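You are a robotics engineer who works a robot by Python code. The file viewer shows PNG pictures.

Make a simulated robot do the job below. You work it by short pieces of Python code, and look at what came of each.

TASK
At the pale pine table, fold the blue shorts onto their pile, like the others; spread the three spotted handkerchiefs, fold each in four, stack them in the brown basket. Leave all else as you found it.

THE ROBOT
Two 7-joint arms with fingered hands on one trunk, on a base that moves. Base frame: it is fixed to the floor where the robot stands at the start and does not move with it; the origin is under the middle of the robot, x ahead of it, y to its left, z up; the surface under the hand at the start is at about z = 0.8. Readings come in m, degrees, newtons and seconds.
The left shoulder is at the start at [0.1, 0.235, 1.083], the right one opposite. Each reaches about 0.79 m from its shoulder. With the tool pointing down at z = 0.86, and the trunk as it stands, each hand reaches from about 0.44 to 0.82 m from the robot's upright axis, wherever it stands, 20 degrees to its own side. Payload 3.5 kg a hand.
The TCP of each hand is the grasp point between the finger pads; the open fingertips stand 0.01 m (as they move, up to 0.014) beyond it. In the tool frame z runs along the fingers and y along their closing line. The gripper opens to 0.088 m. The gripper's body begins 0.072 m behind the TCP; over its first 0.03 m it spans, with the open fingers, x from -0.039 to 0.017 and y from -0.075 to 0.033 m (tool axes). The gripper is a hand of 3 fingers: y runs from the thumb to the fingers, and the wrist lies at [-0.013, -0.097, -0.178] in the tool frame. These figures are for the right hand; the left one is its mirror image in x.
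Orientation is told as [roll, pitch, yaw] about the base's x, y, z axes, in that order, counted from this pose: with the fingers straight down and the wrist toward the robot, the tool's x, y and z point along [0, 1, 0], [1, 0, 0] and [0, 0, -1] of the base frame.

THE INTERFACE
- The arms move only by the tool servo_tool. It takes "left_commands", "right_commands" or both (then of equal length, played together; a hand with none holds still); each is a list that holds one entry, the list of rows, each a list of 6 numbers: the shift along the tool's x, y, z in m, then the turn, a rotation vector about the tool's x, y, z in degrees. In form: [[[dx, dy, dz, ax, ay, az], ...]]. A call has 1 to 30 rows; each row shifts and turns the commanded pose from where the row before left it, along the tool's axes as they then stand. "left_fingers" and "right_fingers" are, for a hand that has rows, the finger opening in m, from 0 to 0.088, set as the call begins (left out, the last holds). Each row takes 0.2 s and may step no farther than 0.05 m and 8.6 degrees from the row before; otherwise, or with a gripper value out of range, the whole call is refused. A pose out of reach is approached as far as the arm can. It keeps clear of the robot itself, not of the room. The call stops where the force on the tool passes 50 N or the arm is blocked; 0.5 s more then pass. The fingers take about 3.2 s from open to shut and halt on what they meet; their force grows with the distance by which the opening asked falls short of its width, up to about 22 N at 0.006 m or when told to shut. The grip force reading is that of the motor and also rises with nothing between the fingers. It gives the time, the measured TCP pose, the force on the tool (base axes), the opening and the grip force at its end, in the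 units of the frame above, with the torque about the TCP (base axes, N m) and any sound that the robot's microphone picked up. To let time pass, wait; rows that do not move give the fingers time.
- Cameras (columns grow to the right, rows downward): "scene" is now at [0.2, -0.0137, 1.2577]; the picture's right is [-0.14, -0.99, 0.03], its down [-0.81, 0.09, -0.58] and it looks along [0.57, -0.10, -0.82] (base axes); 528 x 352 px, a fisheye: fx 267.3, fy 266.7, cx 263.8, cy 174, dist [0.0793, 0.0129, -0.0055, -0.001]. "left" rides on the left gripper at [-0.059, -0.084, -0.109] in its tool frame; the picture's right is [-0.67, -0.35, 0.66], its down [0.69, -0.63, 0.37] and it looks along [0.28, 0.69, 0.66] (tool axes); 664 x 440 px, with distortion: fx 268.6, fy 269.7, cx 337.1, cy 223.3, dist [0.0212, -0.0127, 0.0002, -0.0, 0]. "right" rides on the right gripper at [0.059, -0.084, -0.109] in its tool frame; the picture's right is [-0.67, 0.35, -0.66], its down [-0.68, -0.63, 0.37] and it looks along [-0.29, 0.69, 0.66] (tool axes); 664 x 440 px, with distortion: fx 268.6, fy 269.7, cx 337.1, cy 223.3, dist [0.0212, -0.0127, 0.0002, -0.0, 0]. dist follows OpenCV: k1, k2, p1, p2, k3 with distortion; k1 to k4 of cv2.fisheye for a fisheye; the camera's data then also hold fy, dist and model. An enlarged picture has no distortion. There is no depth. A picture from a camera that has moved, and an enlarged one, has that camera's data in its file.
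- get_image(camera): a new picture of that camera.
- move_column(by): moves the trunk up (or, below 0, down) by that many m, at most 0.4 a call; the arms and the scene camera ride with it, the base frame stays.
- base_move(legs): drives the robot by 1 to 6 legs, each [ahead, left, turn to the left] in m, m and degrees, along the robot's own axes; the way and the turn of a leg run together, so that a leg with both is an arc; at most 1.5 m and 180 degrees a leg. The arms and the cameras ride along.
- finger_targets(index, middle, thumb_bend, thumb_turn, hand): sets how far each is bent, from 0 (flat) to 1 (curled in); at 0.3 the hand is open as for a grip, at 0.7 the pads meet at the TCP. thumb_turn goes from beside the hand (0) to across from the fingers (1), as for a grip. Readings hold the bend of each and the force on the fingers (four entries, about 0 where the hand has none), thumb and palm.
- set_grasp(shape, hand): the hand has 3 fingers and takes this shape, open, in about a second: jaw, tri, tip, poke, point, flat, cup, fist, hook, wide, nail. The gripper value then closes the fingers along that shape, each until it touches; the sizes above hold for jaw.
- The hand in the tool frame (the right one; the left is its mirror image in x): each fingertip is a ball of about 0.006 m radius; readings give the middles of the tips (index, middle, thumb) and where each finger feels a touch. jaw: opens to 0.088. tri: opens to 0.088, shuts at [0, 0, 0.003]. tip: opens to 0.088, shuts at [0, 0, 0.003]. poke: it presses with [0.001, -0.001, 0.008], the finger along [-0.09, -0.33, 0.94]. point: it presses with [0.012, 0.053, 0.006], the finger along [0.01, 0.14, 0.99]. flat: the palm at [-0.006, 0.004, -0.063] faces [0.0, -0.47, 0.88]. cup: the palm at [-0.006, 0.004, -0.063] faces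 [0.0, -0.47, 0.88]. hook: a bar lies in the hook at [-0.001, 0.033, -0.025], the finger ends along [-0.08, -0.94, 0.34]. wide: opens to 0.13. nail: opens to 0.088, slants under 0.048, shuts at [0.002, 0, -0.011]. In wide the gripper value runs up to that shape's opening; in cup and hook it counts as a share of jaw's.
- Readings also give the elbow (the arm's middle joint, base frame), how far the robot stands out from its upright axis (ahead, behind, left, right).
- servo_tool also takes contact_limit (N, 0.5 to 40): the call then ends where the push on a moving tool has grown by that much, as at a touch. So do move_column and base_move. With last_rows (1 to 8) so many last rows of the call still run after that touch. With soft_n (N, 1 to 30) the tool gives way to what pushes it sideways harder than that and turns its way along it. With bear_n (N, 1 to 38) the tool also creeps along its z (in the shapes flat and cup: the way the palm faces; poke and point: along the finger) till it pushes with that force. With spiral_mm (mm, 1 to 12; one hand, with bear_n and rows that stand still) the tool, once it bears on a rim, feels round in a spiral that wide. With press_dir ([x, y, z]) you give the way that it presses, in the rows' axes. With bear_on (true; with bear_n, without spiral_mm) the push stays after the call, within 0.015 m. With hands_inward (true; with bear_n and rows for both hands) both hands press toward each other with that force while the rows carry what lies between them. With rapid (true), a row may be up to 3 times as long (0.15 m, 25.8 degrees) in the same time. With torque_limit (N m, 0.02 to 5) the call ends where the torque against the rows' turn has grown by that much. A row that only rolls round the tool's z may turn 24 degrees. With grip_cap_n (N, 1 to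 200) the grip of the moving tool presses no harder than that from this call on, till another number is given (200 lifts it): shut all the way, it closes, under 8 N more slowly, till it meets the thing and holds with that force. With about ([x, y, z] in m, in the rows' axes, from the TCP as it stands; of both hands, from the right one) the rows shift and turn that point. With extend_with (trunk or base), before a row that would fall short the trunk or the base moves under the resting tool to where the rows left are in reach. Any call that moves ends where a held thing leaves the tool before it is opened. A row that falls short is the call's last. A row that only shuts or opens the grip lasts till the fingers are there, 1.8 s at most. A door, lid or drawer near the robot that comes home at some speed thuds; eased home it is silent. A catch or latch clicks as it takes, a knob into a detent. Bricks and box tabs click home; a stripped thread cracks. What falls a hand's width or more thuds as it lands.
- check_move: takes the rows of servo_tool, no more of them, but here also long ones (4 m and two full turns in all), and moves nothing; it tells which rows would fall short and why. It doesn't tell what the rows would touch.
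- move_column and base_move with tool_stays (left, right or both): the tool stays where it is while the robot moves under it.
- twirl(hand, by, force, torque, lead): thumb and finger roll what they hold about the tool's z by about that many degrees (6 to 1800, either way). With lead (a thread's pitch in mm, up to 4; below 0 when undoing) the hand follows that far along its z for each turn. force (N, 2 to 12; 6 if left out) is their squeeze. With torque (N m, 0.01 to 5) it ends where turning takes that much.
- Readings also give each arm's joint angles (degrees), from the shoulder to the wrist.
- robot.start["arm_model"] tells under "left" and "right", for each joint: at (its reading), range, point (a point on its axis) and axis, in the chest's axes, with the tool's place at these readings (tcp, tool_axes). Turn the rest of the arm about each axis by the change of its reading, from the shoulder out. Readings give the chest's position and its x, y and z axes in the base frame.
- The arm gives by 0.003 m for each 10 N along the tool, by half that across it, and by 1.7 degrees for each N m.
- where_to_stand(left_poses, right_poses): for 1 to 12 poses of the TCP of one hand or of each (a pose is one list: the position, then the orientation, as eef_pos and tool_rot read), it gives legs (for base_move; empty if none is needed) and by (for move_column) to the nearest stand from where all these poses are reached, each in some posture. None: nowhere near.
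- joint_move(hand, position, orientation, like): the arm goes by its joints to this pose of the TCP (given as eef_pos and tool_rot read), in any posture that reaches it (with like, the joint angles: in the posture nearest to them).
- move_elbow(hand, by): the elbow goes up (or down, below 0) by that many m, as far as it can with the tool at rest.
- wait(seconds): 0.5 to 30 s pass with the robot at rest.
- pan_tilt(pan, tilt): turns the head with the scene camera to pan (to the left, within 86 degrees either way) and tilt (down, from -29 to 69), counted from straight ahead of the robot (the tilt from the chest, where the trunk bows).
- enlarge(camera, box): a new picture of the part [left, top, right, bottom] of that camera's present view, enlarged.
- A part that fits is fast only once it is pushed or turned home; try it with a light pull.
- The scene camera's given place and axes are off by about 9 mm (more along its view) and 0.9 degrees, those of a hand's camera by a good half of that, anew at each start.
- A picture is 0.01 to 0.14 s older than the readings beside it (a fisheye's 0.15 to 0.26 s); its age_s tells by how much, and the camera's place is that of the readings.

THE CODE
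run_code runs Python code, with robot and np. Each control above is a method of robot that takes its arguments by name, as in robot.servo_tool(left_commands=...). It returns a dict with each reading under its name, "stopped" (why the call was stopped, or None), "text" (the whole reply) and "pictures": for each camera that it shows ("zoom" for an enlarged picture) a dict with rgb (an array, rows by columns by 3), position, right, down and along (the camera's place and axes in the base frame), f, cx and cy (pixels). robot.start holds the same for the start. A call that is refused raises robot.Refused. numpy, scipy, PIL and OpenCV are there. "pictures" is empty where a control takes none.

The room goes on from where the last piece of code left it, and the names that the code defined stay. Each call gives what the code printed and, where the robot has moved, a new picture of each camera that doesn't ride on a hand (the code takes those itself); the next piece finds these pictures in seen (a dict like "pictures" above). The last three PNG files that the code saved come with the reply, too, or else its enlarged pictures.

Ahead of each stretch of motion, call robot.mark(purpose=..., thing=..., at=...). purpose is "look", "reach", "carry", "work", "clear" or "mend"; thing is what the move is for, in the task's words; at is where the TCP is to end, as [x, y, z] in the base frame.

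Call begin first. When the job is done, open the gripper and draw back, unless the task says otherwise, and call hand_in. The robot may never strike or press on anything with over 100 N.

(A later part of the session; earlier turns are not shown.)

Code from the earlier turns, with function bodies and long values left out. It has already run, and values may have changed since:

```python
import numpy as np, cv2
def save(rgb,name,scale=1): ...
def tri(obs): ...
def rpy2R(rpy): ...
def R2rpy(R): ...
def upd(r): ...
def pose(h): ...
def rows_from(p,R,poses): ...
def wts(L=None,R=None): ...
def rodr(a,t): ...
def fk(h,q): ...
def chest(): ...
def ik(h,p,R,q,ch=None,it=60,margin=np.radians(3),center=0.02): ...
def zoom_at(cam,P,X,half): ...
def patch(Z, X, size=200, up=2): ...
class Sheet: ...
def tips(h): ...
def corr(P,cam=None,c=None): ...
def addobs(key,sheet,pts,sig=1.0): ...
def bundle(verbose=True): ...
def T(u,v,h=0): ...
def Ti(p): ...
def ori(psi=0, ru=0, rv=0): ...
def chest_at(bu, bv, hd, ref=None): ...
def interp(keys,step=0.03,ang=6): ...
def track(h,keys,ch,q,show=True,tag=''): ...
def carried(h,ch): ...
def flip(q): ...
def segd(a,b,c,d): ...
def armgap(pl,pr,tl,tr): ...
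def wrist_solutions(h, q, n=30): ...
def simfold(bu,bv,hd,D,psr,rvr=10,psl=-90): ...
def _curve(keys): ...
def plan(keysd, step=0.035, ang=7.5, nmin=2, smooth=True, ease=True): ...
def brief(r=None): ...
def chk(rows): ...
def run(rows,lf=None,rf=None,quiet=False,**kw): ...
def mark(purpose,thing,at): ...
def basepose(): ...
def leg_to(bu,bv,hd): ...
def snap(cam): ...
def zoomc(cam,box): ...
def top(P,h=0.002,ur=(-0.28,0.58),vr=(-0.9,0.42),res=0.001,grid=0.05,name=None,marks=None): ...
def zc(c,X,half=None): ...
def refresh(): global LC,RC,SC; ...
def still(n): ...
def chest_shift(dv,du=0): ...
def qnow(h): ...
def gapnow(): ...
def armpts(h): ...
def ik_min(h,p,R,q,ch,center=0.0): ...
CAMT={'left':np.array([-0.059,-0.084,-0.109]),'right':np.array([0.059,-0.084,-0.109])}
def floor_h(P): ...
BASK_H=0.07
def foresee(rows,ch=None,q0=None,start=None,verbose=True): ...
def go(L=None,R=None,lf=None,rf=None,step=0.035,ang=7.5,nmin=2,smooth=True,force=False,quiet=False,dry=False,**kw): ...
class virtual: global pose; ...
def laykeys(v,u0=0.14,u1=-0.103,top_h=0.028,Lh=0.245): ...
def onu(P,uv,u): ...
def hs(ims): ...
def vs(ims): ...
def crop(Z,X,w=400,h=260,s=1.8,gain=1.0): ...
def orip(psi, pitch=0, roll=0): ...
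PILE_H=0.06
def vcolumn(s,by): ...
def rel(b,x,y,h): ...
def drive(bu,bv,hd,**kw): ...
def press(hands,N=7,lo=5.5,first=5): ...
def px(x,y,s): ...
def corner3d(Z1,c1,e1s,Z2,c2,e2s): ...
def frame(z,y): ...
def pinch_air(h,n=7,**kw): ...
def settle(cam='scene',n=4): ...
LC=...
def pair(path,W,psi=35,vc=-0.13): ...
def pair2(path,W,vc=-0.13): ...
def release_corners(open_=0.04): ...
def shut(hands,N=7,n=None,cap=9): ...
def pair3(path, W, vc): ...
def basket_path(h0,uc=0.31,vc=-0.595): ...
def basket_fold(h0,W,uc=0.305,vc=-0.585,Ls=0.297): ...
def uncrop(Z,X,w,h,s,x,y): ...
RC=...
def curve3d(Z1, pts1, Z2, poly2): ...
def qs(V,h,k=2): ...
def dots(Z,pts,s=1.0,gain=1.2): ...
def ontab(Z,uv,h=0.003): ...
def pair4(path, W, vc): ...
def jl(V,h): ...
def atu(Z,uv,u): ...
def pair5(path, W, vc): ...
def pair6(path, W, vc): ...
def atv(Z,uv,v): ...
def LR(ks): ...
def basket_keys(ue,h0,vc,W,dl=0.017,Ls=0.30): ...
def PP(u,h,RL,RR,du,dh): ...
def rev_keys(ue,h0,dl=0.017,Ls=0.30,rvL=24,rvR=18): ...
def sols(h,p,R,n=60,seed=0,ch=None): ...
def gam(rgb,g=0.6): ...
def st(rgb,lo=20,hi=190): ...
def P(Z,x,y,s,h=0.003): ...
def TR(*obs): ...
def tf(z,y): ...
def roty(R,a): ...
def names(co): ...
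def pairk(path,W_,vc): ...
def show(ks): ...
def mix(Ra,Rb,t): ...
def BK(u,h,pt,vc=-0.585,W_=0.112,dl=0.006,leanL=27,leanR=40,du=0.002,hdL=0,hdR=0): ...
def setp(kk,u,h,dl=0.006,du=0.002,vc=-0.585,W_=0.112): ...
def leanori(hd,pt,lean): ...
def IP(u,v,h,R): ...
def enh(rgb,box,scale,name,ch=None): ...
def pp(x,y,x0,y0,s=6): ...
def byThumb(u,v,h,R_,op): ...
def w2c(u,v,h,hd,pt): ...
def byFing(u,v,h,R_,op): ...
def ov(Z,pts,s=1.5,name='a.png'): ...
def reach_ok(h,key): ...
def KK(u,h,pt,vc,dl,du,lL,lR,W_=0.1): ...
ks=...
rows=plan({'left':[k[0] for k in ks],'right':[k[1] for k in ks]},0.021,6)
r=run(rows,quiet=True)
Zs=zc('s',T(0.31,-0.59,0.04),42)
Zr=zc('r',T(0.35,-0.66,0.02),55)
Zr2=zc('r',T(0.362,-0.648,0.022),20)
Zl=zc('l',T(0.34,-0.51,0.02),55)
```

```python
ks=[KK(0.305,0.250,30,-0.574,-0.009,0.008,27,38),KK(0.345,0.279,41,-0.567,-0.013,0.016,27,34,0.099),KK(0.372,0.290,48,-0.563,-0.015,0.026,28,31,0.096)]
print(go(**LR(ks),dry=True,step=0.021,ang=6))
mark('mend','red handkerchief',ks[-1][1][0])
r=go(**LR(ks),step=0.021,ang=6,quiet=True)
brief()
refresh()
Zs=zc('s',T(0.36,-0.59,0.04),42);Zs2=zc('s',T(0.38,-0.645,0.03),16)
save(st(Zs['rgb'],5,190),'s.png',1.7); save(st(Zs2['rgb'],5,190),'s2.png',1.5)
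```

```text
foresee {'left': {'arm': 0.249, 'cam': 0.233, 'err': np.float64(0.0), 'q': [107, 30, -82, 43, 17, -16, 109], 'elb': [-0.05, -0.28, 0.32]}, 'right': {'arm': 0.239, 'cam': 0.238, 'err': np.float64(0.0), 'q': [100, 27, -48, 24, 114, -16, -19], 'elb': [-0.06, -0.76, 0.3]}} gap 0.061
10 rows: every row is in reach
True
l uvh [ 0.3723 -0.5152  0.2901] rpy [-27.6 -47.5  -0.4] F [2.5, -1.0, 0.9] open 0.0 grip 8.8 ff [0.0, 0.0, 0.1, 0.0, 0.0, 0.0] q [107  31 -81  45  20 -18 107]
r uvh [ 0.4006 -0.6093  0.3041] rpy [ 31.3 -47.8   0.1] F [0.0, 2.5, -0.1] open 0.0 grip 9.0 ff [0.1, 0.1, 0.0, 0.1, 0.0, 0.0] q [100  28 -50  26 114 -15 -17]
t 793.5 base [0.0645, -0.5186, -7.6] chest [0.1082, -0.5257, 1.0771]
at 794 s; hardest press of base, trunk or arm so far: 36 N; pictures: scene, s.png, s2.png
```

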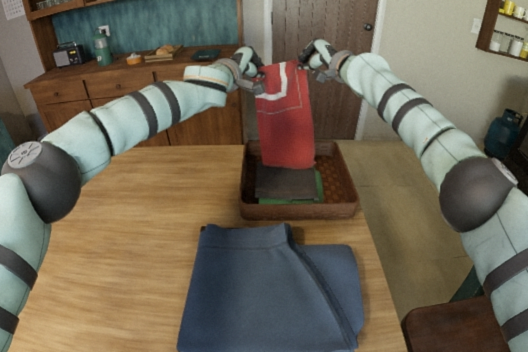

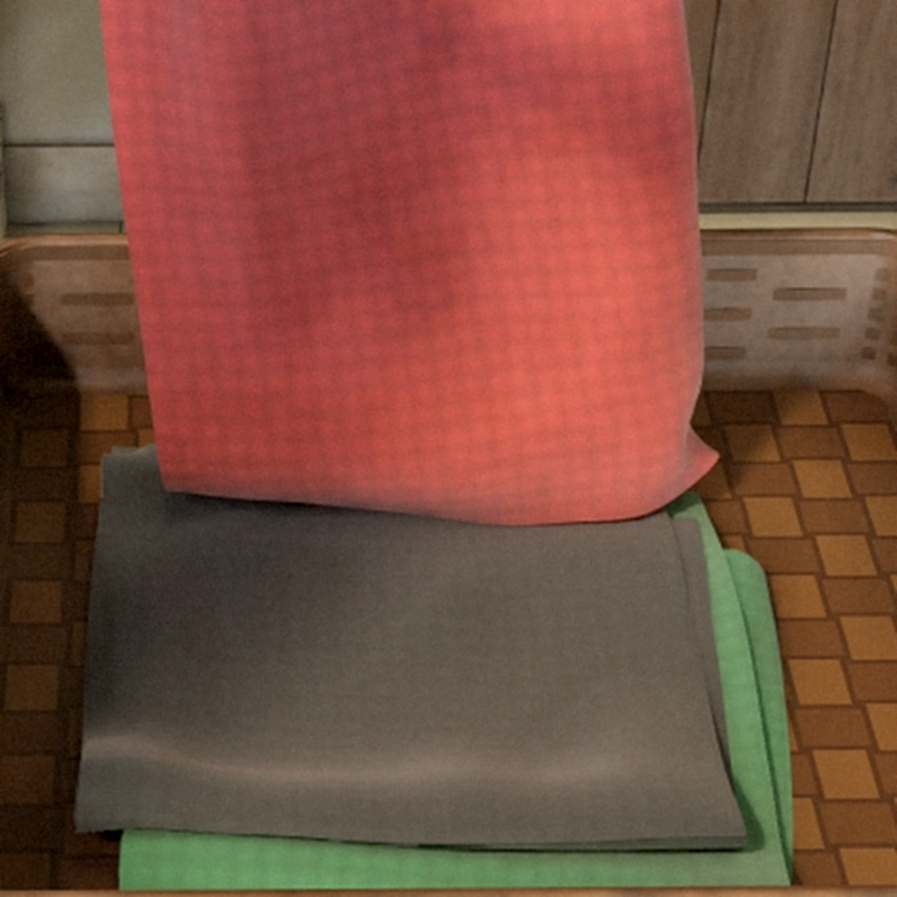

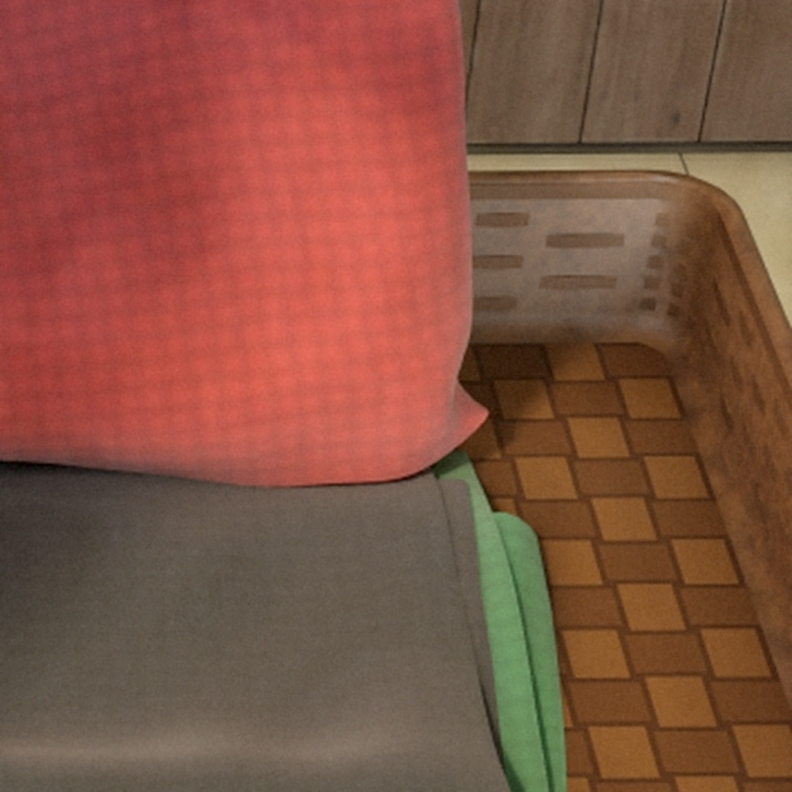

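```python
for h in (0.016,0.025):
    print(h,[P(Zs,x,y,1.7,h).tolist() for x,y in ((168,490),(350,506),(500,524),(640,518),(719,456))])
k=KK(0.380,0.303,49,-0.563,-0.013,0.024,28,29,0.096)
mark('mend','red handkerchief',k[1][0])
r=go(**LR([k]),step=0.012,ang=6,quiet=True)
brief()
refresh()
Zs=zc('s',T(0.36,-0.59,0.04),42);Zs2=zc('s',T(0.38,-0.625,0.03),16)
save(st(Zs['rgb'],5,190),'s.png',1.7); save(st(Zs2['rgb'],5,190),'s2.png',1.5)
```

```text
0.016 [[0.3768, -0.5186, 0.016], [0.369, -0.5684, 0.016], [0.3604, -0.6086, 0.016], [0.3626, -0.6469, 0.016], [0.3907, -0.6729, 0.016]]
0.025 [[0.365, -0.5186, 0.025], [0.3572, -0.5674, 0.025], [0.3489, -0.6069, 0.025], [0.351, -0.6444, 0.025], [0.3785, -0.6699, 0.025]]
l uvh [ 0.3807 -0.5157  0.3028] rpy [-28.2 -49.2   0.1] F [2.3, -0.1, -0.4] open 0.0 grip 9.2 ff [0.0, 0.0, 0.0, 0.0, 0.1, 0.1] q [108  28 -80  40  18 -14 106]
r uvh [ 0.4043 -0.6108  0.3169] rpy [ 28.7 -49.3  -0. ] F [-0.2, 3.7, -0.2] open 0.0 grip 9.1 ff [0.1, 0.0, 0.1, 0.0, 0.0, 0.0] q [102  28 -53  24 111 -13 -13]
t 794.3 base [0.0645, -0.5186, -7.6] chest [0.1082, -0.5255, 1.0771]
at 795 s; hardest press of base, trunk or arm so far: 36 N; pictures: scene, s.png, s2.png
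```

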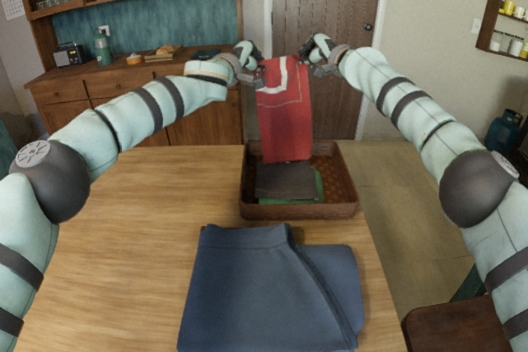

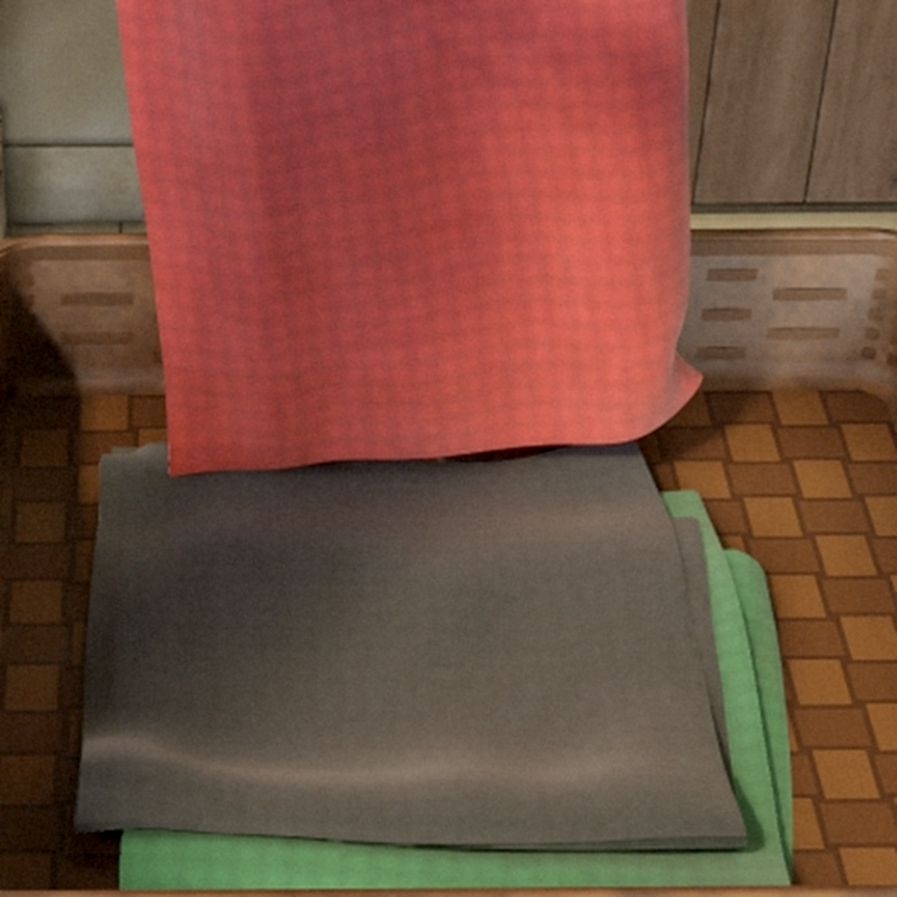

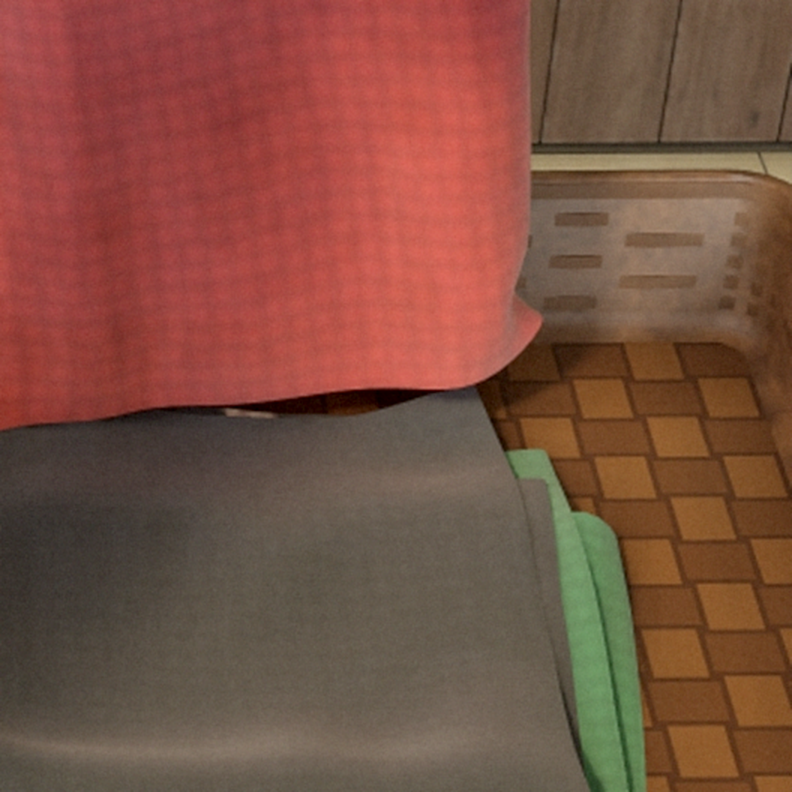

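```python
brief()
ks=[KK(0.379,0.301,48,-0.568,-0.007,0.023,28,30,0.098),KK(0.366,0.299,45,-0.572,-0.006,0.018,28,32,0.099),KK(0.352,0.296,42,-0.574,-0.006,0.013,27,34),KK(0.339,0.290,38,-0.575,-0.005,0.010,27,36)]
print(go(**LR(ks),dry=True,step=0.016,ang=6))
mark('work','red handkerchief',ks[-1][1][0])
r=go(**LR(ks),step=0.016,ang=6,quiet=True)
brief()
refresh()
Zs=zc('s',T(0.36,-0.59,0.04),42);Zs2=zc('s',T(0.36,-0.625,0.03),16)
save(st(Zs['rgb'],5,190),'s.png',1.7); save(st(Zs2['rgb'],5,190),'s2.png',1.5)
```

```text
l uvh [ 0.3807 -0.5157  0.3028] rpy [-28.2 -49.2   0.1] F [2.3, -0.1, -0.4] open 0.0 grip 9.2 ff [0.0, 0.0, 0.0, 0.0, 0.1, 0.1] q [108  28 -80  40  18 -14 106]
r uvh [ 0.4043 -0.6108  0.3169] rpy [ 28.7 -49.3  -0. ] F [-0.2, 3.7, -0.2] open 0.0 grip 9.1 ff [0.1, 0.0, 0.1, 0.0, 0.0, 0.0] q [102  28 -53  24 111 -13 -13]
t 794.3 base [0.0645, -0.5186, -7.6] chest [0.1082, -0.5255, 1.0771]
foresee {'left': {'arm': 0.257, 'cam': 0.251, 'err': np.float64(0.0), 'q': [116, 35, -96, 55, 47, -24, 104], 'elb': [-0.06, -0.26, 0.37]}, 'right': {'arm': 0.241, 'cam': 0.259, 'err': np.float64(0.0), 'q': [103, 47, -78, 54, 101, -12, 31], 'elb': [-0.08, -0.85, 0.33]}} gap 0.057
7 rows: every row is in reach
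True
l uvh [ 0.3382 -0.525   0.2902] rpy [-27.1 -38.    0.3] F [2.9, -3.1, 2.7] open 0.0 grip 9.0 ff [0.0, 0.0, 0.0, 0.0, 0.0, 0.1] q [117  36 -97  57  45 -25 107]
r uvh [ 0.348  -0.6271  0.2947] rpy [ 36.1 -38.1  -0.3] F [1.9, 4.9, 2.1] open 0.0 grip 9.2 ff [0.0, 0.0, 0.0, 0.0, 0.0, 0.0] q [106  49 -83  56  97  -9  38]
t 797.5 base [0.0645, -0.5186, -7.6] chest [0.108, -0.5259, 1.0769]
at 798 s; hardest press of base, trunk or arm so far: 36 N; pictures: scene, s.png, s2.png
```

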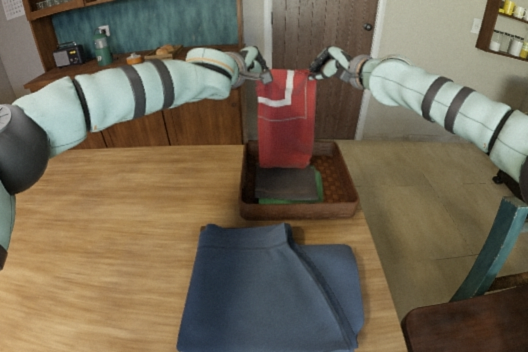

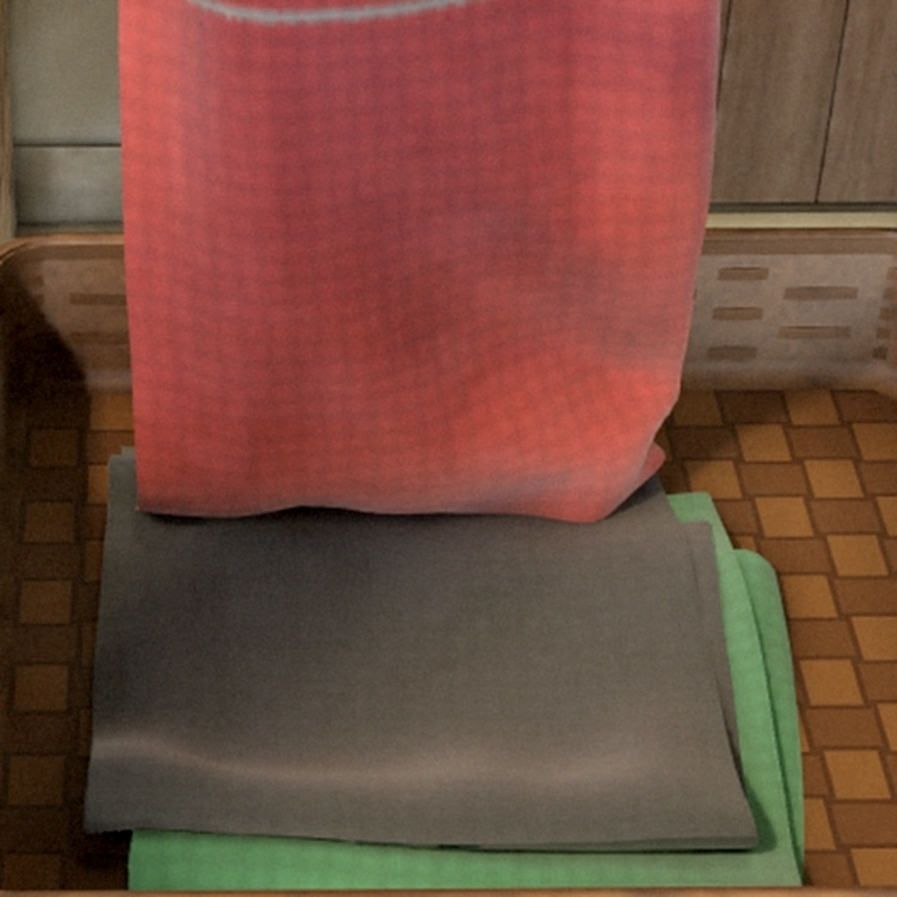

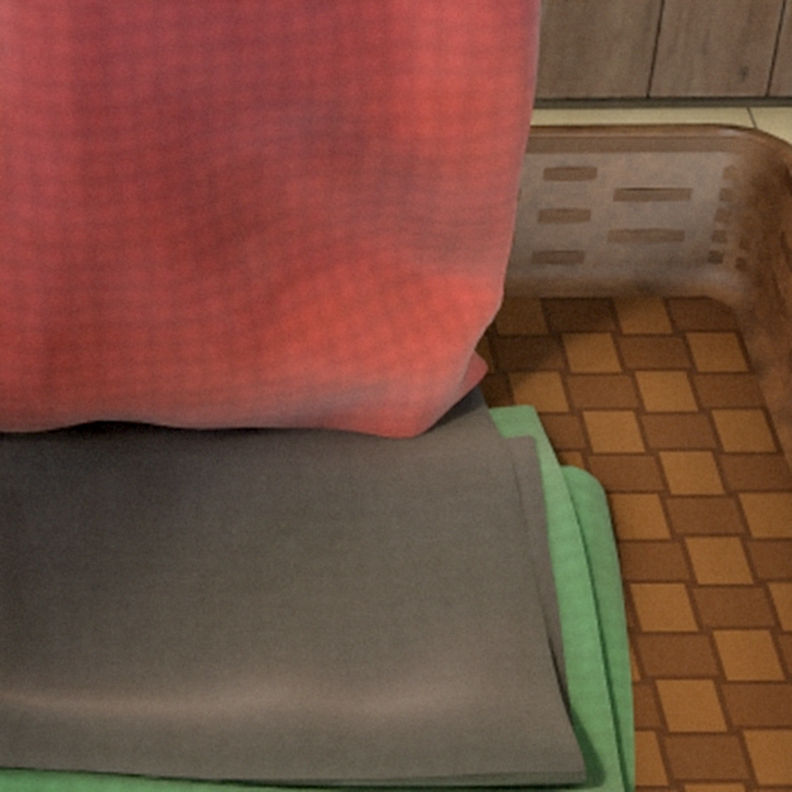

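```python
for h in (0.016,0.025):
    print(h,[P(Zs,x,y,1.7,h).tolist() for x,y in ((140,510),(400,513),(590,521),(664,458))])
k=KK(0.328,0.284,33,-0.577,-0.007,0.004,27,38)
mark('work','red handkerchief',k[1][0])
r=go(**LR([k]),step=0.012,ang=6,quiet=True)
brief()
refresh()
Zs=zc('s',T(0.36,-0.59,0.04),42);Zs2=zc('s',T(0.35,-0.625,0.03),16)
save(st(Zs['rgb'],5,190),'s.png',1.7); save(st(Zs2['rgb'],5,190),'s2.png',1.5)
```

```text
0.016 [[0.3676, -0.5084, 0.016], [0.3653, -0.5792, 0.016], [0.3611, -0.6304, 0.016], [0.3895, -0.6545, 0.016]]
0.025 [[0.3559, -0.5086, 0.025], [0.3536, -0.578, 0.025], [0.3495, -0.6282, 0.025], [0.3773, -0.6518, 0.025]]
l uvh [ 0.3286 -0.5267  0.2842] rpy [-27.1 -33.1  -0.1] F [1.9, -1.0, 2.5] open 0.0 grip 8.5 ff [0.0, 0.0, 0.0, 0.0, 0.1, 0.0] q [ 120   36 -103   58   59  -24  101]
r uvh [ 0.3306 -0.6269  0.2907] rpy [ 38.2 -33.    0.1] F [2.5, 1.8, 0.9] open 0.0 grip 8.7 ff [0.1, 0.0, 0.0, 0.0, 0.1, 0.1] q [105  52 -81  61 102 -15  38]
t 798.6 base [0.0645, -0.5186, -7.6] chest [0.1078, -0.5259, 1.0769]
at 799 s; hardest press of base, trunk or arm so far: 36 N; pictures: scene, s.png, s2.png
```

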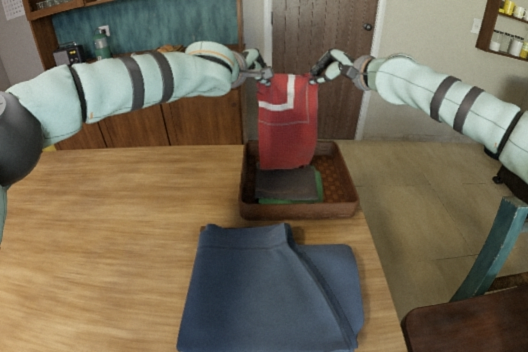

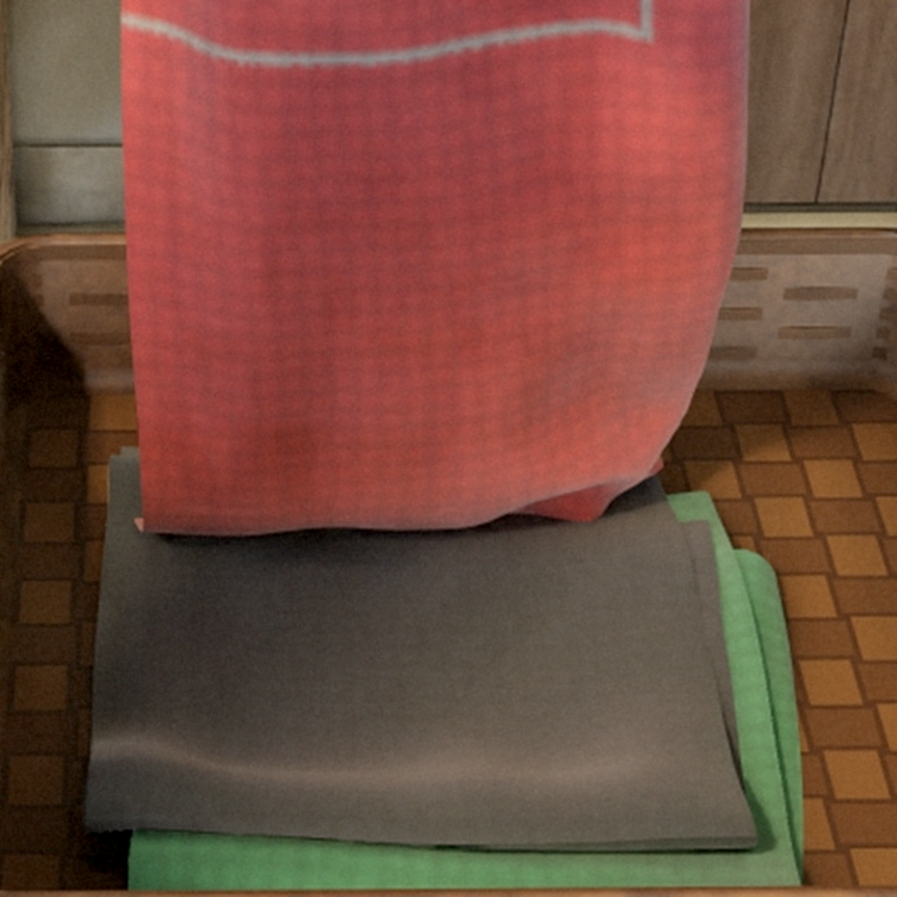

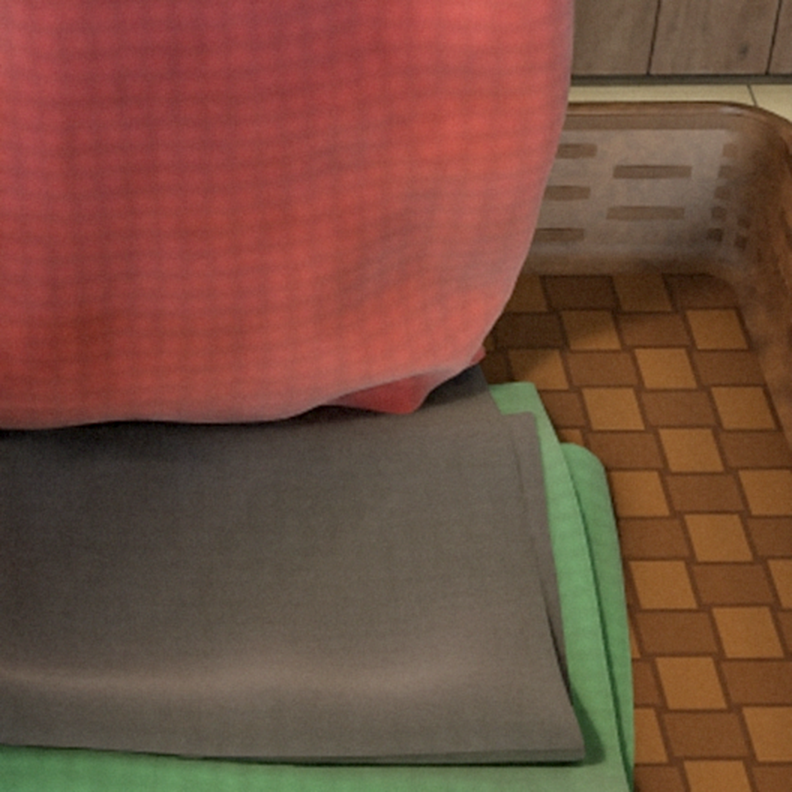

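```python
ks=[KK(0.311,0.269,29,-0.579,-0.007,0.001,27,39),KK(0.287,0.246,24,-0.581,-0.007,0.0,27,40),KK(0.258,0.216,19,-0.582,-0.006,0.001,27,41,0.101)]
print(go(**LR(ks),dry=True,step=0.018,ang=6))
mark('work','red handkerchief',ks[-1][1][0])
r=go(**LR(ks),step=0.018,ang=6,quiet=True)
brief()
refresh()
Zs=zc('s',T(0.31,-0.59,0.04),42);Zr=zc('r',T(0.35,-0.655,0.02),40)
save(st(Zs['rgb'],5,190),'s.png',1.7); save(st(Zr['rgb'],5,190),'r.png',1.5)
top(Zr,0.018,(0.26,0.44),(-0.72,-0.58),0.0003,name='t.png')
```

```text
foresee {'left': {'arm': 0.266, 'cam': 0.236, 'err': np.float64(0.0), 'q': [121, 41, -105, 76, 67, -33, 108], 'elb': [-0.07, -0.24, 0.4]}, 'right': {'arm': 0.24, 'cam': 0.239, 'err': np.float64(0.0), 'q': [107, 62, -93, 80, 92, -14, 64], 'elb': [-0.11, -0.91, 0.35]}} gap 0.064
8 rows: every row is in reach
True
l uvh [ 0.2576 -0.5319  0.2156] rpy [-26.7 -18.8  -0.1] F [2.7, -0.2, 2.0] open 0.0 grip 9.3 ff [0.1, 0.1, 0.0, 0.0, 0.0, 0.0] q [ 121   41 -105   77   67  -34  109]
r uvh [ 0.258  -0.6332  0.223 ] rpy [ 40.6 -18.6   0.2] F [0.7, 1.2, 0.4] open 0.0 grip 9.3 ff [0.0, 0.1, 0.0, 0.1, 0.0, 0.0] q [106  62 -92  81  90 -15  66]
t 801.8 base [0.0645, -0.5186, -7.6] chest [0.1066, -0.5259, 1.0793]
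at 802 s; hardest press of base, trunk or arm so far: 36 N; pictures: scene, s.png, r.png, t.png
```

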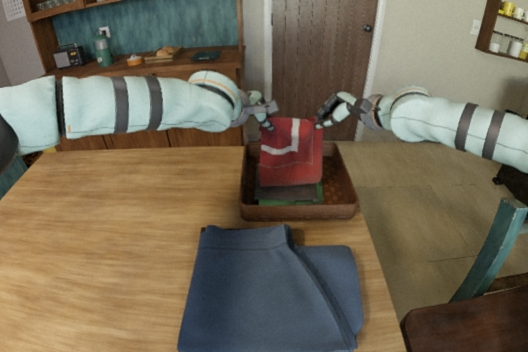

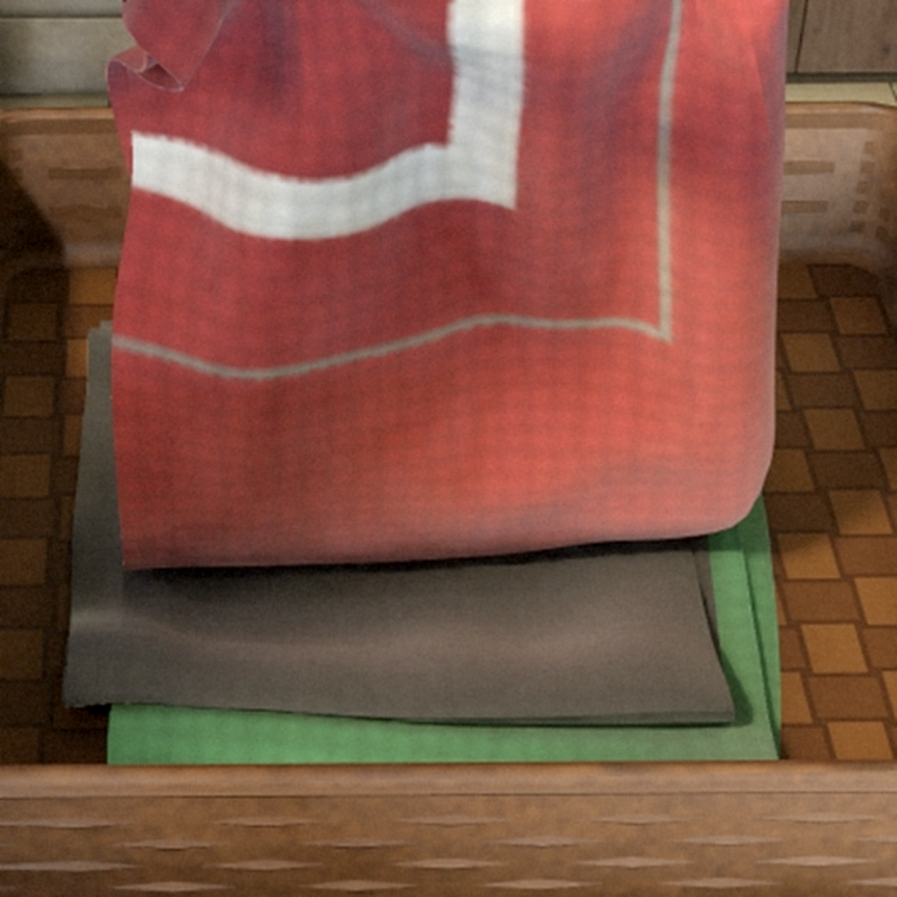

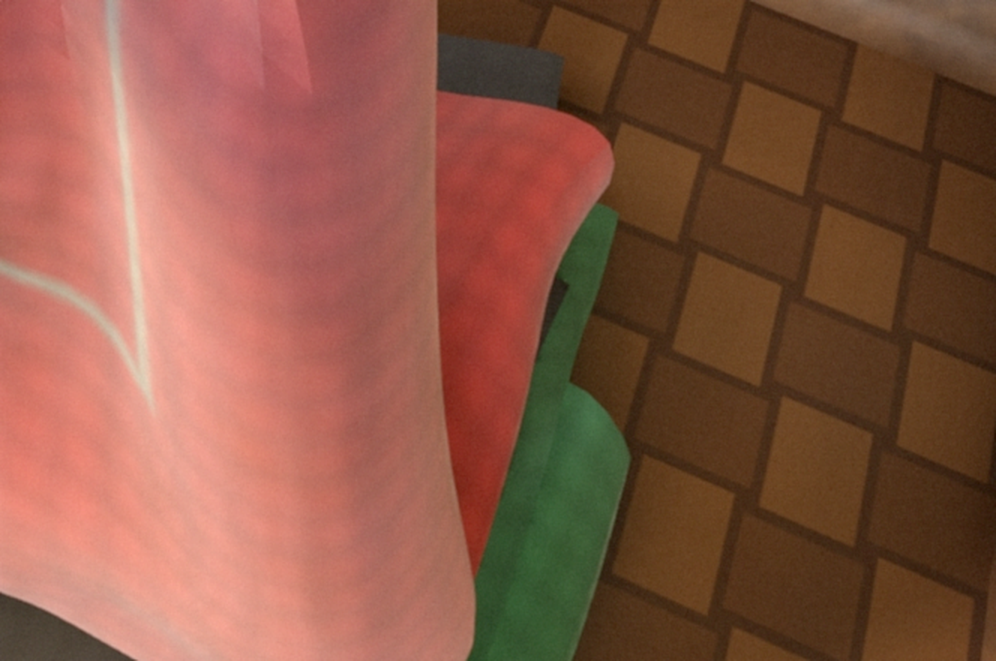

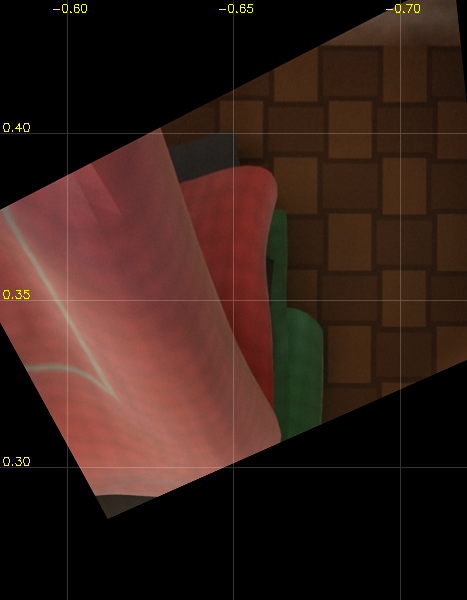

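```python
for h in (0.025,0.035):
    print(h,[P(Zs,x,y,1.7,h).tolist() for x,y in ((125,570),(430,560),(720,530))])
ks=[KK(0.236,0.190,16,-0.582,-0.005,0.002,26,41,0.101),KK(0.226,0.166,14,-0.582,-0.004,0.003,25,41,0.101),KK(0.250,0.149,15,-0.582,-0.004,0.004,24,40,0.101),KK(0.290,0.122,19,-0.582,-0.004,0.005,22,39,0.101),KK(0.316,0.094,23,-0.582,-0.004,0.005,21,38,0.101)]
fin=[KK(0.338,0.060,26,-0.582,-0.004,0.005,20,37,0.101),KK(0.348,0.039,28,-0.582,-0.003,0.005,20,36,0.101)]
print(go(**LR(ks+fin),dry=True,step=0.016,ang=6))
mark('work','red handkerchief',ks[-1][1][0])
r=go(**LR(ks),step=0.016,ang=6,quiet=True)
brief()
refresh()
Zs=zc('s',T(0.30,-0.585,0.05),42)
save(st(Zs['rgb'],5,190),'s.png',1.7); save(LC['rgb'],'l.png',1.5); save(RC['rgb'],'r.png',1.5)
```

```text
0.025 [[0.2804, -0.5107, 0.025], [0.2833, -0.5864, 0.025], [0.2938, -0.6601, 0.025]]
0.035 [[0.2691, -0.5108, 0.035], [0.2719, -0.5849, 0.035], [0.2822, -0.657, 0.035]]
foresee {'left': {'arm': 0.067, 'cam': 0.038, 'err': np.float64(0.0), 'q': [96, 7, -112, 16, 58, -9, 93], 'elb': [-0.07, -0.36, 0.22]}, 'right': {'arm': 0.047, 'cam': 0.041, 'err': np.float64(0.0), 'q': [80, 20, -33, 18, 125, -26, -36], 'elb': [-0.07, -0.76, 0.19]}} gap 0.055
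20 rows: every row is in reach
False
l uvh [ 0.3168 -0.5316  0.0944] rpy [-21.1 -23.1   0.1] F [0.8, 0.0, 1.7] open 0.0 grip 8.4 ff [0.0, 0.0, 0.1, 0.0, 0.0, 0.1] q [ 107   26 -106   54   48  -27  112]
r uvh [ 0.3218 -0.632   0.097 ] rpy [ 38.3 -23.1   0.1] F [-0.2, 2.1, 1.8] open 0.0 grip 9.2 ff [0.0, 0.1, 0.0, 0.0, 0.1, 0.0] q [ 85  44 -73  55 106 -12  23]
t 805.6 base [0.0645, -0.5186, -7.6] chest [0.1076, -0.526, 1.0777]
at 806 s; hardest press of base, trunk or arm so far: 36 N; pictures: scene, s.png, l.png, r.png
```

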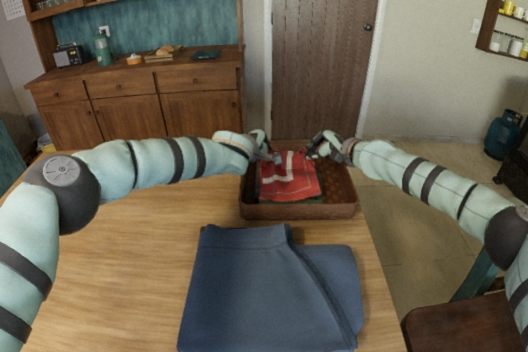

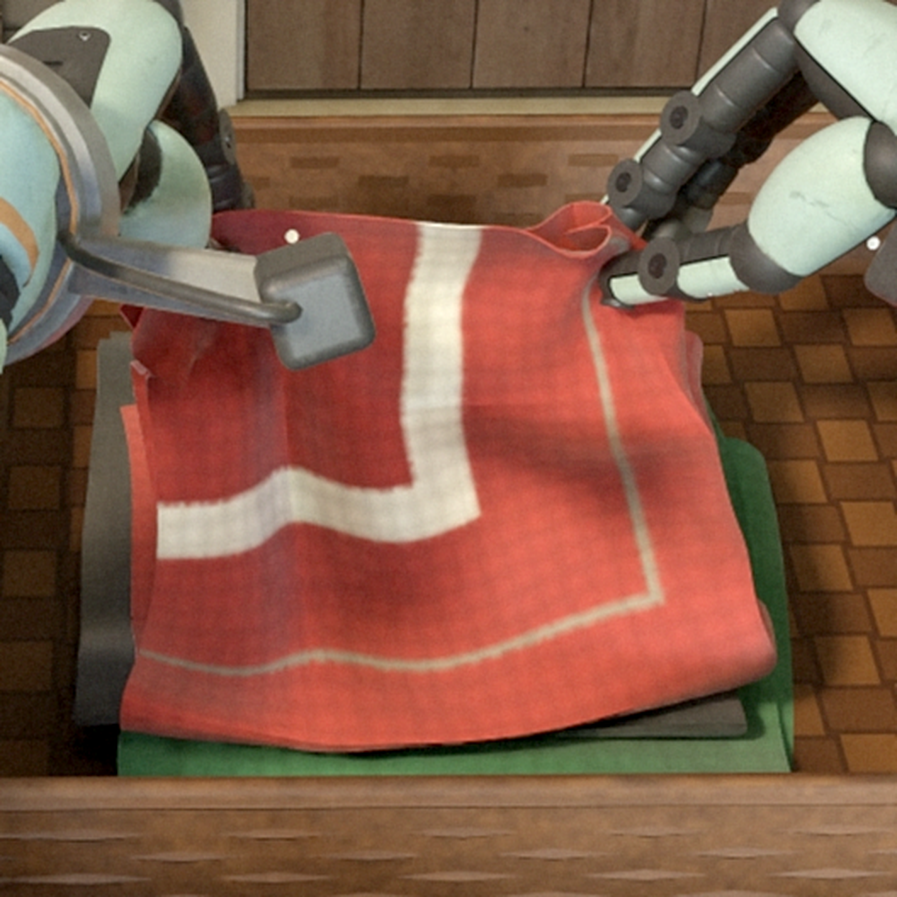

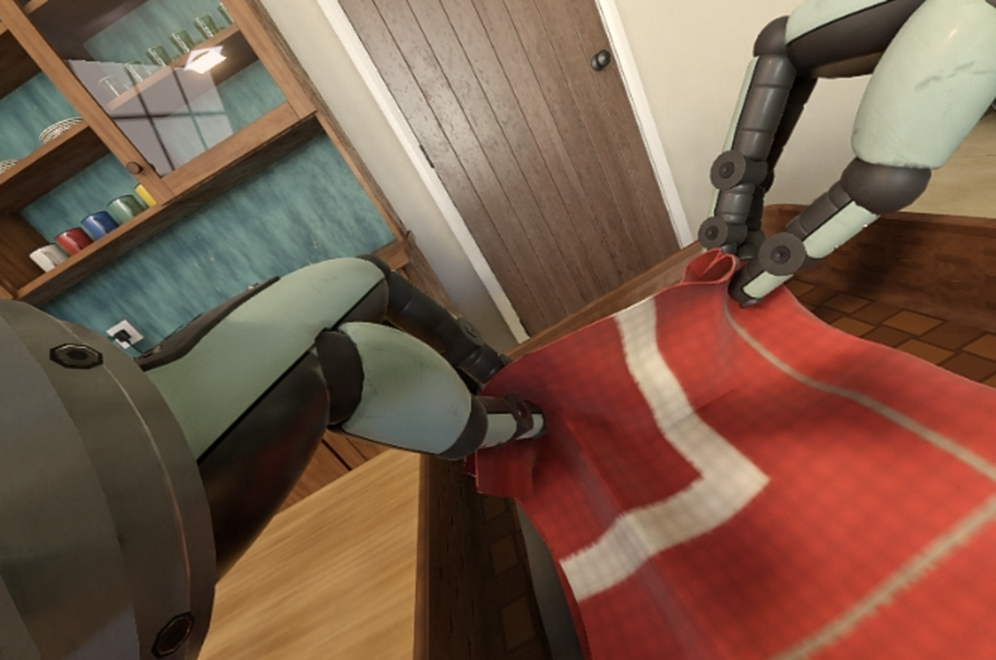

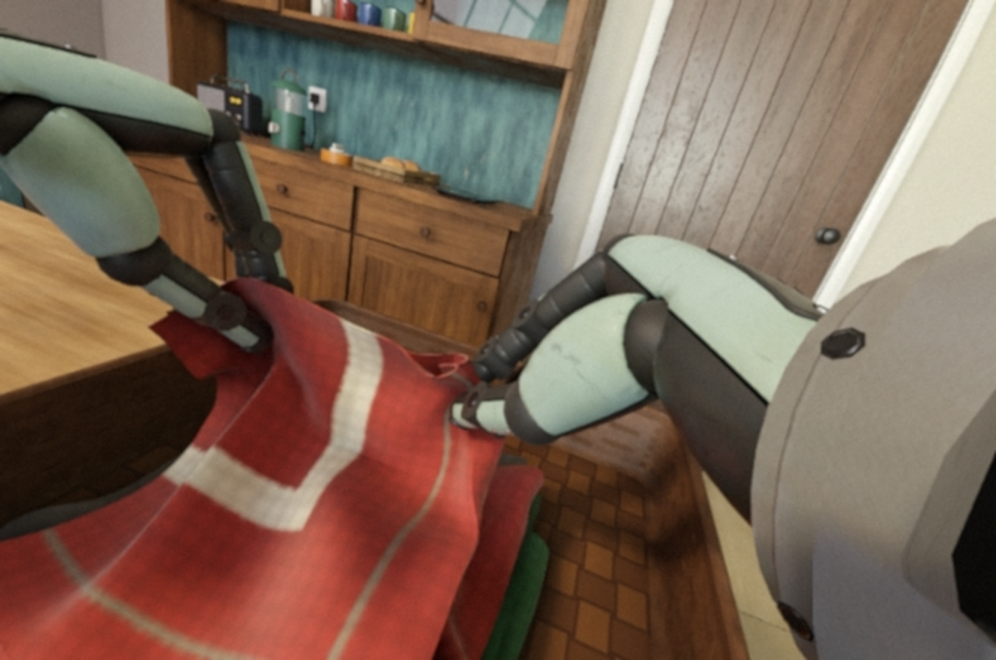

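```python
print('BASK_H',BASK_H,'PILE_H',PILE_H)
for h in (0.018,0.028):
    print(h,'corners',[P(Zs,x,y,1.7,h).tolist() for x,y in ((120,405),(700,337))],'crease',[P(Zs,x,y,1.7,h).tolist() for x,y in ((122,725),(350,750),(560,725),(775,665))])
Zl=zc('l',T(0.33,-0.515,0.03),70);Zr=zc('r',T(0.36,-0.655,0.03),70)
save(st(Zl['rgb'],5,190),'l.png',1.5);save(st(Zr['rgb'],5,190),'r.png',1.5)
def armline(h,key):
    q,e,a,pts=ik(h,key[0],key[1],qnow(h),chest(),it=60,center=0.0)
    p,R=key
    return dict(err=round(float(e),4),elb=Ti(pts[3]).round(3).tolist(),wr=Ti(pts[5]).round(3).tolist(),body=Ti(p+R@np.array([0,-0.03,-0.11])).round(3).tolist(),cam=Ti(p+R@CAMT[h]).round(3).tolist())
for h in('left','right'): print('now',h,armline(h,pose(h)))
for u,hh,pt,lL,lR in ((0.347,0.066,26,13,35),(0.348,0.039,28,20,36),(0.342,0.039,20,16,26),(0.340,0.039,16,14,22)):
    k=KK(u,hh,pt,-0.582,-0.003,0.012,lL,lR,0.101)
    print(u,hh,pt,lL,lR)
    for i,h in enumerate(('left','right')): print('   ',h,armline(h,k[i]),reach_ok(h,k[i])[0])
```

```text
BASK_H 0.07 PILE_H 0.06
0.018 corners [[0.3608, -0.5059, 0.018], [0.3897, -0.6674, 0.018]] crease [[0.2374, -0.5074, 0.018], [0.2285, -0.5608, 0.018], [0.2363, -0.6107, 0.018], [0.2563, -0.665, 0.018]]
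0.028 corners [[0.3479, -0.5062, 0.028], [0.3762, -0.6641, 0.028]] crease [[0.2272, -0.5076, 0.028], [0.2185, -0.5599, 0.028], [0.226, -0.6087, 0.028], [0.2456, -0.6618, 0.028]]
now left {'err': 0.0, 'elb': [-0.052, -0.293, 0.3], 'wr': [0.164, -0.456, 0.205], 'body': [0.249, -0.492, 0.177], 'cam': [0.191, -0.548, 0.175]}
now right {'err': 0.0, 'elb': [-0.082, -0.857, 0.228], 'wr': [0.181, -0.752, 0.18], 'body': [0.26, -0.7, 0.165], 'cam': [0.197, -0.653, 0.176]}
0.347 0.066 26 13 35
    left {'err': 0.0001, 'elb': [-0.064, -0.357, 0.253], 'wr': [0.185, -0.479, 0.177], 'body': [0.273, -0.507, 0.149], 'cam': [0.219, -0.564, 0.137]} True
    right {'err': 0.0001, 'elb': [-0.07, -0.776, 0.2], 'wr': [0.211, -0.745, 0.151], 'body': [0.293, -0.696, 0.137], 'cam': [0.23, -0.647, 0.143]} True
0.348 0.039 28 20 36
    left {'err': 0.0002, 'elb': [-0.069, -0.357, 0.222], 'wr': [0.186, -0.459, 0.137], 'body': [0.273, -0.494, 0.116], 'cam': [0.216, -0.55, 0.108]} True
    right {'err': 0.0035, 'elb': [-0.069, -0.748, 0.198], 'wr': [0.206, -0.746, 0.118], 'body': [0.292, -0.697, 0.106], 'cam': [0.228, -0.649, 0.111]} False
0.342 0.039 20 16 26
    left {'err': 0.0029, 'elb': [-0.075, -0.378, 0.224], 'wr': [0.19, -0.469, 0.163], 'body': [0.278, -0.501, 0.128], 'cam': [0.222, -0.558, 0.124]} True
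    right {'err': 0.0001, 'elb': [-0.066, -0.773, 0.216], 'wr': [0.21, -0.722, 0.154], 'body': [0.292, -0.681, 0.125], 'cam': [0.233, -0.627, 0.13]} True
0.34 0.039 16 14 22
    left {'err': 0.0075, 'elb': [-0.074, -0.38, 0.23], 'wr': [0.192, -0.473, 0.175], 'body': [0.282, -0.505, 0.133], 'cam': [0.226, -0.562, 0.131]} False
    right {'err': 0.0001, 'elb': [-0.062, -0.759, 0.229], 'wr': [0.215, -0.711, 0.169], 'body': [0.295, -0.674, 0.132], 'cam': [0.237, -0.619, 0.137]} True
at 806 s; hardest press of base, trunk or arm so far: 36 N; pictures: scene, l.png, r.png
```

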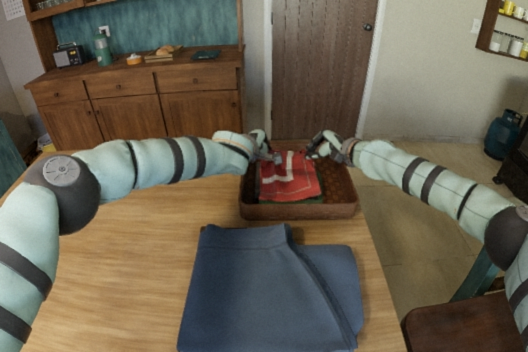

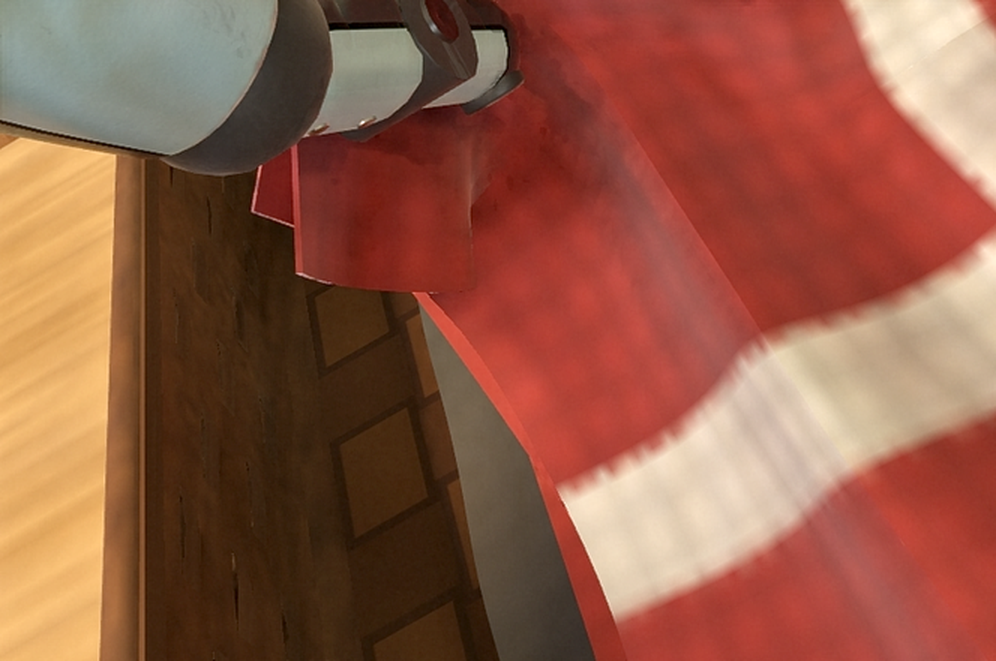

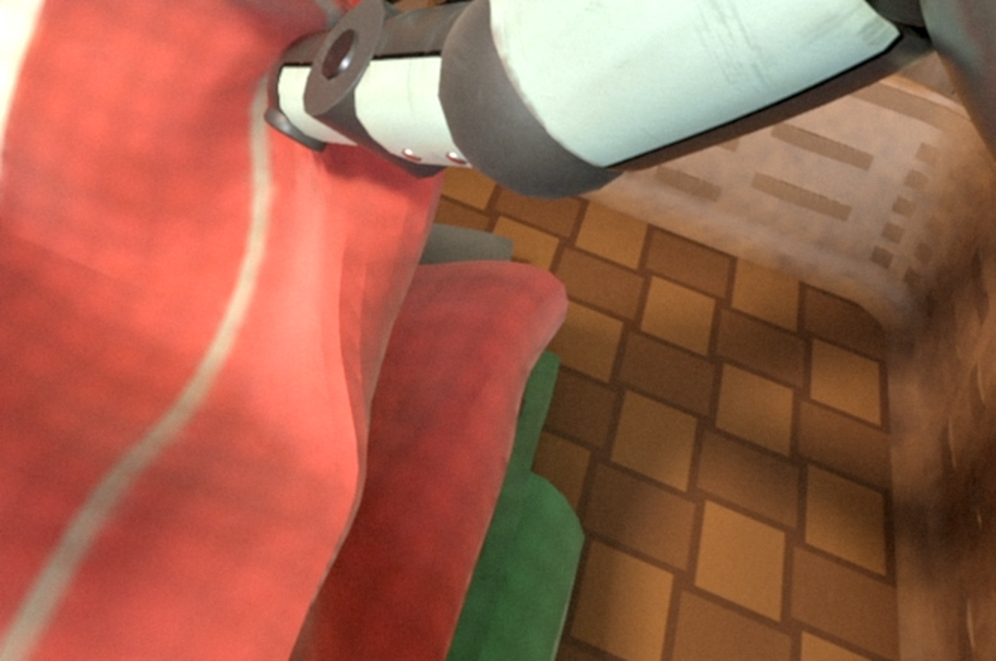

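```python
k=KK(0.333,0.062,21,-0.584,-0.004,0.011,18,31,0.102)
print(go(**LR([k]),dry=True,step=0.014,ang=6))
mark('work','red handkerchief',k[1][0])
r=go(**LR([k]),step=0.014,ang=6,quiet=True)
brief()
refresh()
Zs=zc('s',T(0.30,-0.585,0.04),38)
save(st(Zs['rgb'],5,190),'s.png',1.7); save(LC['rgb'],'l.png',1.5); save(RC['rgb'],'r.png',1.5)
```

```text
foresee {'left': {'arm': 0.112, 'cam': 0.076, 'err': np.float64(0.0), 'q': [104, 16, -113, 34, 72, -20, 89], 'elb': [-0.06, -0.34, 0.27]}, 'right': {'arm': 0.098, 'cam': 0.081, 'err': np.float64(0.0), 'q': [86, 34, -71, 39, 108, -18, 16], 'elb': [-0.07, -0.81, 0.22]}} gap 0.042
3 rows: every row is in reach
True
l uvh [ 0.3348 -0.5335  0.0607] rpy [-18.2 -20.8   0.1] F [-0.2, -1.6, 3.1] open 0.0 grip 8.9 ff [0.0, 0.0, 0.0, 0.1, 0.0, 0.1] q [ 104   17 -112   36   70  -21   91]
r uvh [ 0.3451 -0.6338  0.0658] rpy [ 31.1 -20.9  -0. ] F [-0.3, 2.4, 1.2] open 0.0 grip 9.0 ff [0.1, 0.1, 0.0, 0.0, 0.0, 0.0] q [ 87  35 -74  41 106 -17  20]
t 806.6 base [0.0645, -0.5186, -7.6] chest [0.108, -0.526, 1.0776]
at 807 s; hardest press of base, trunk or arm so far: 36 N; pictures: scene, s.png, l.png, r.png
```

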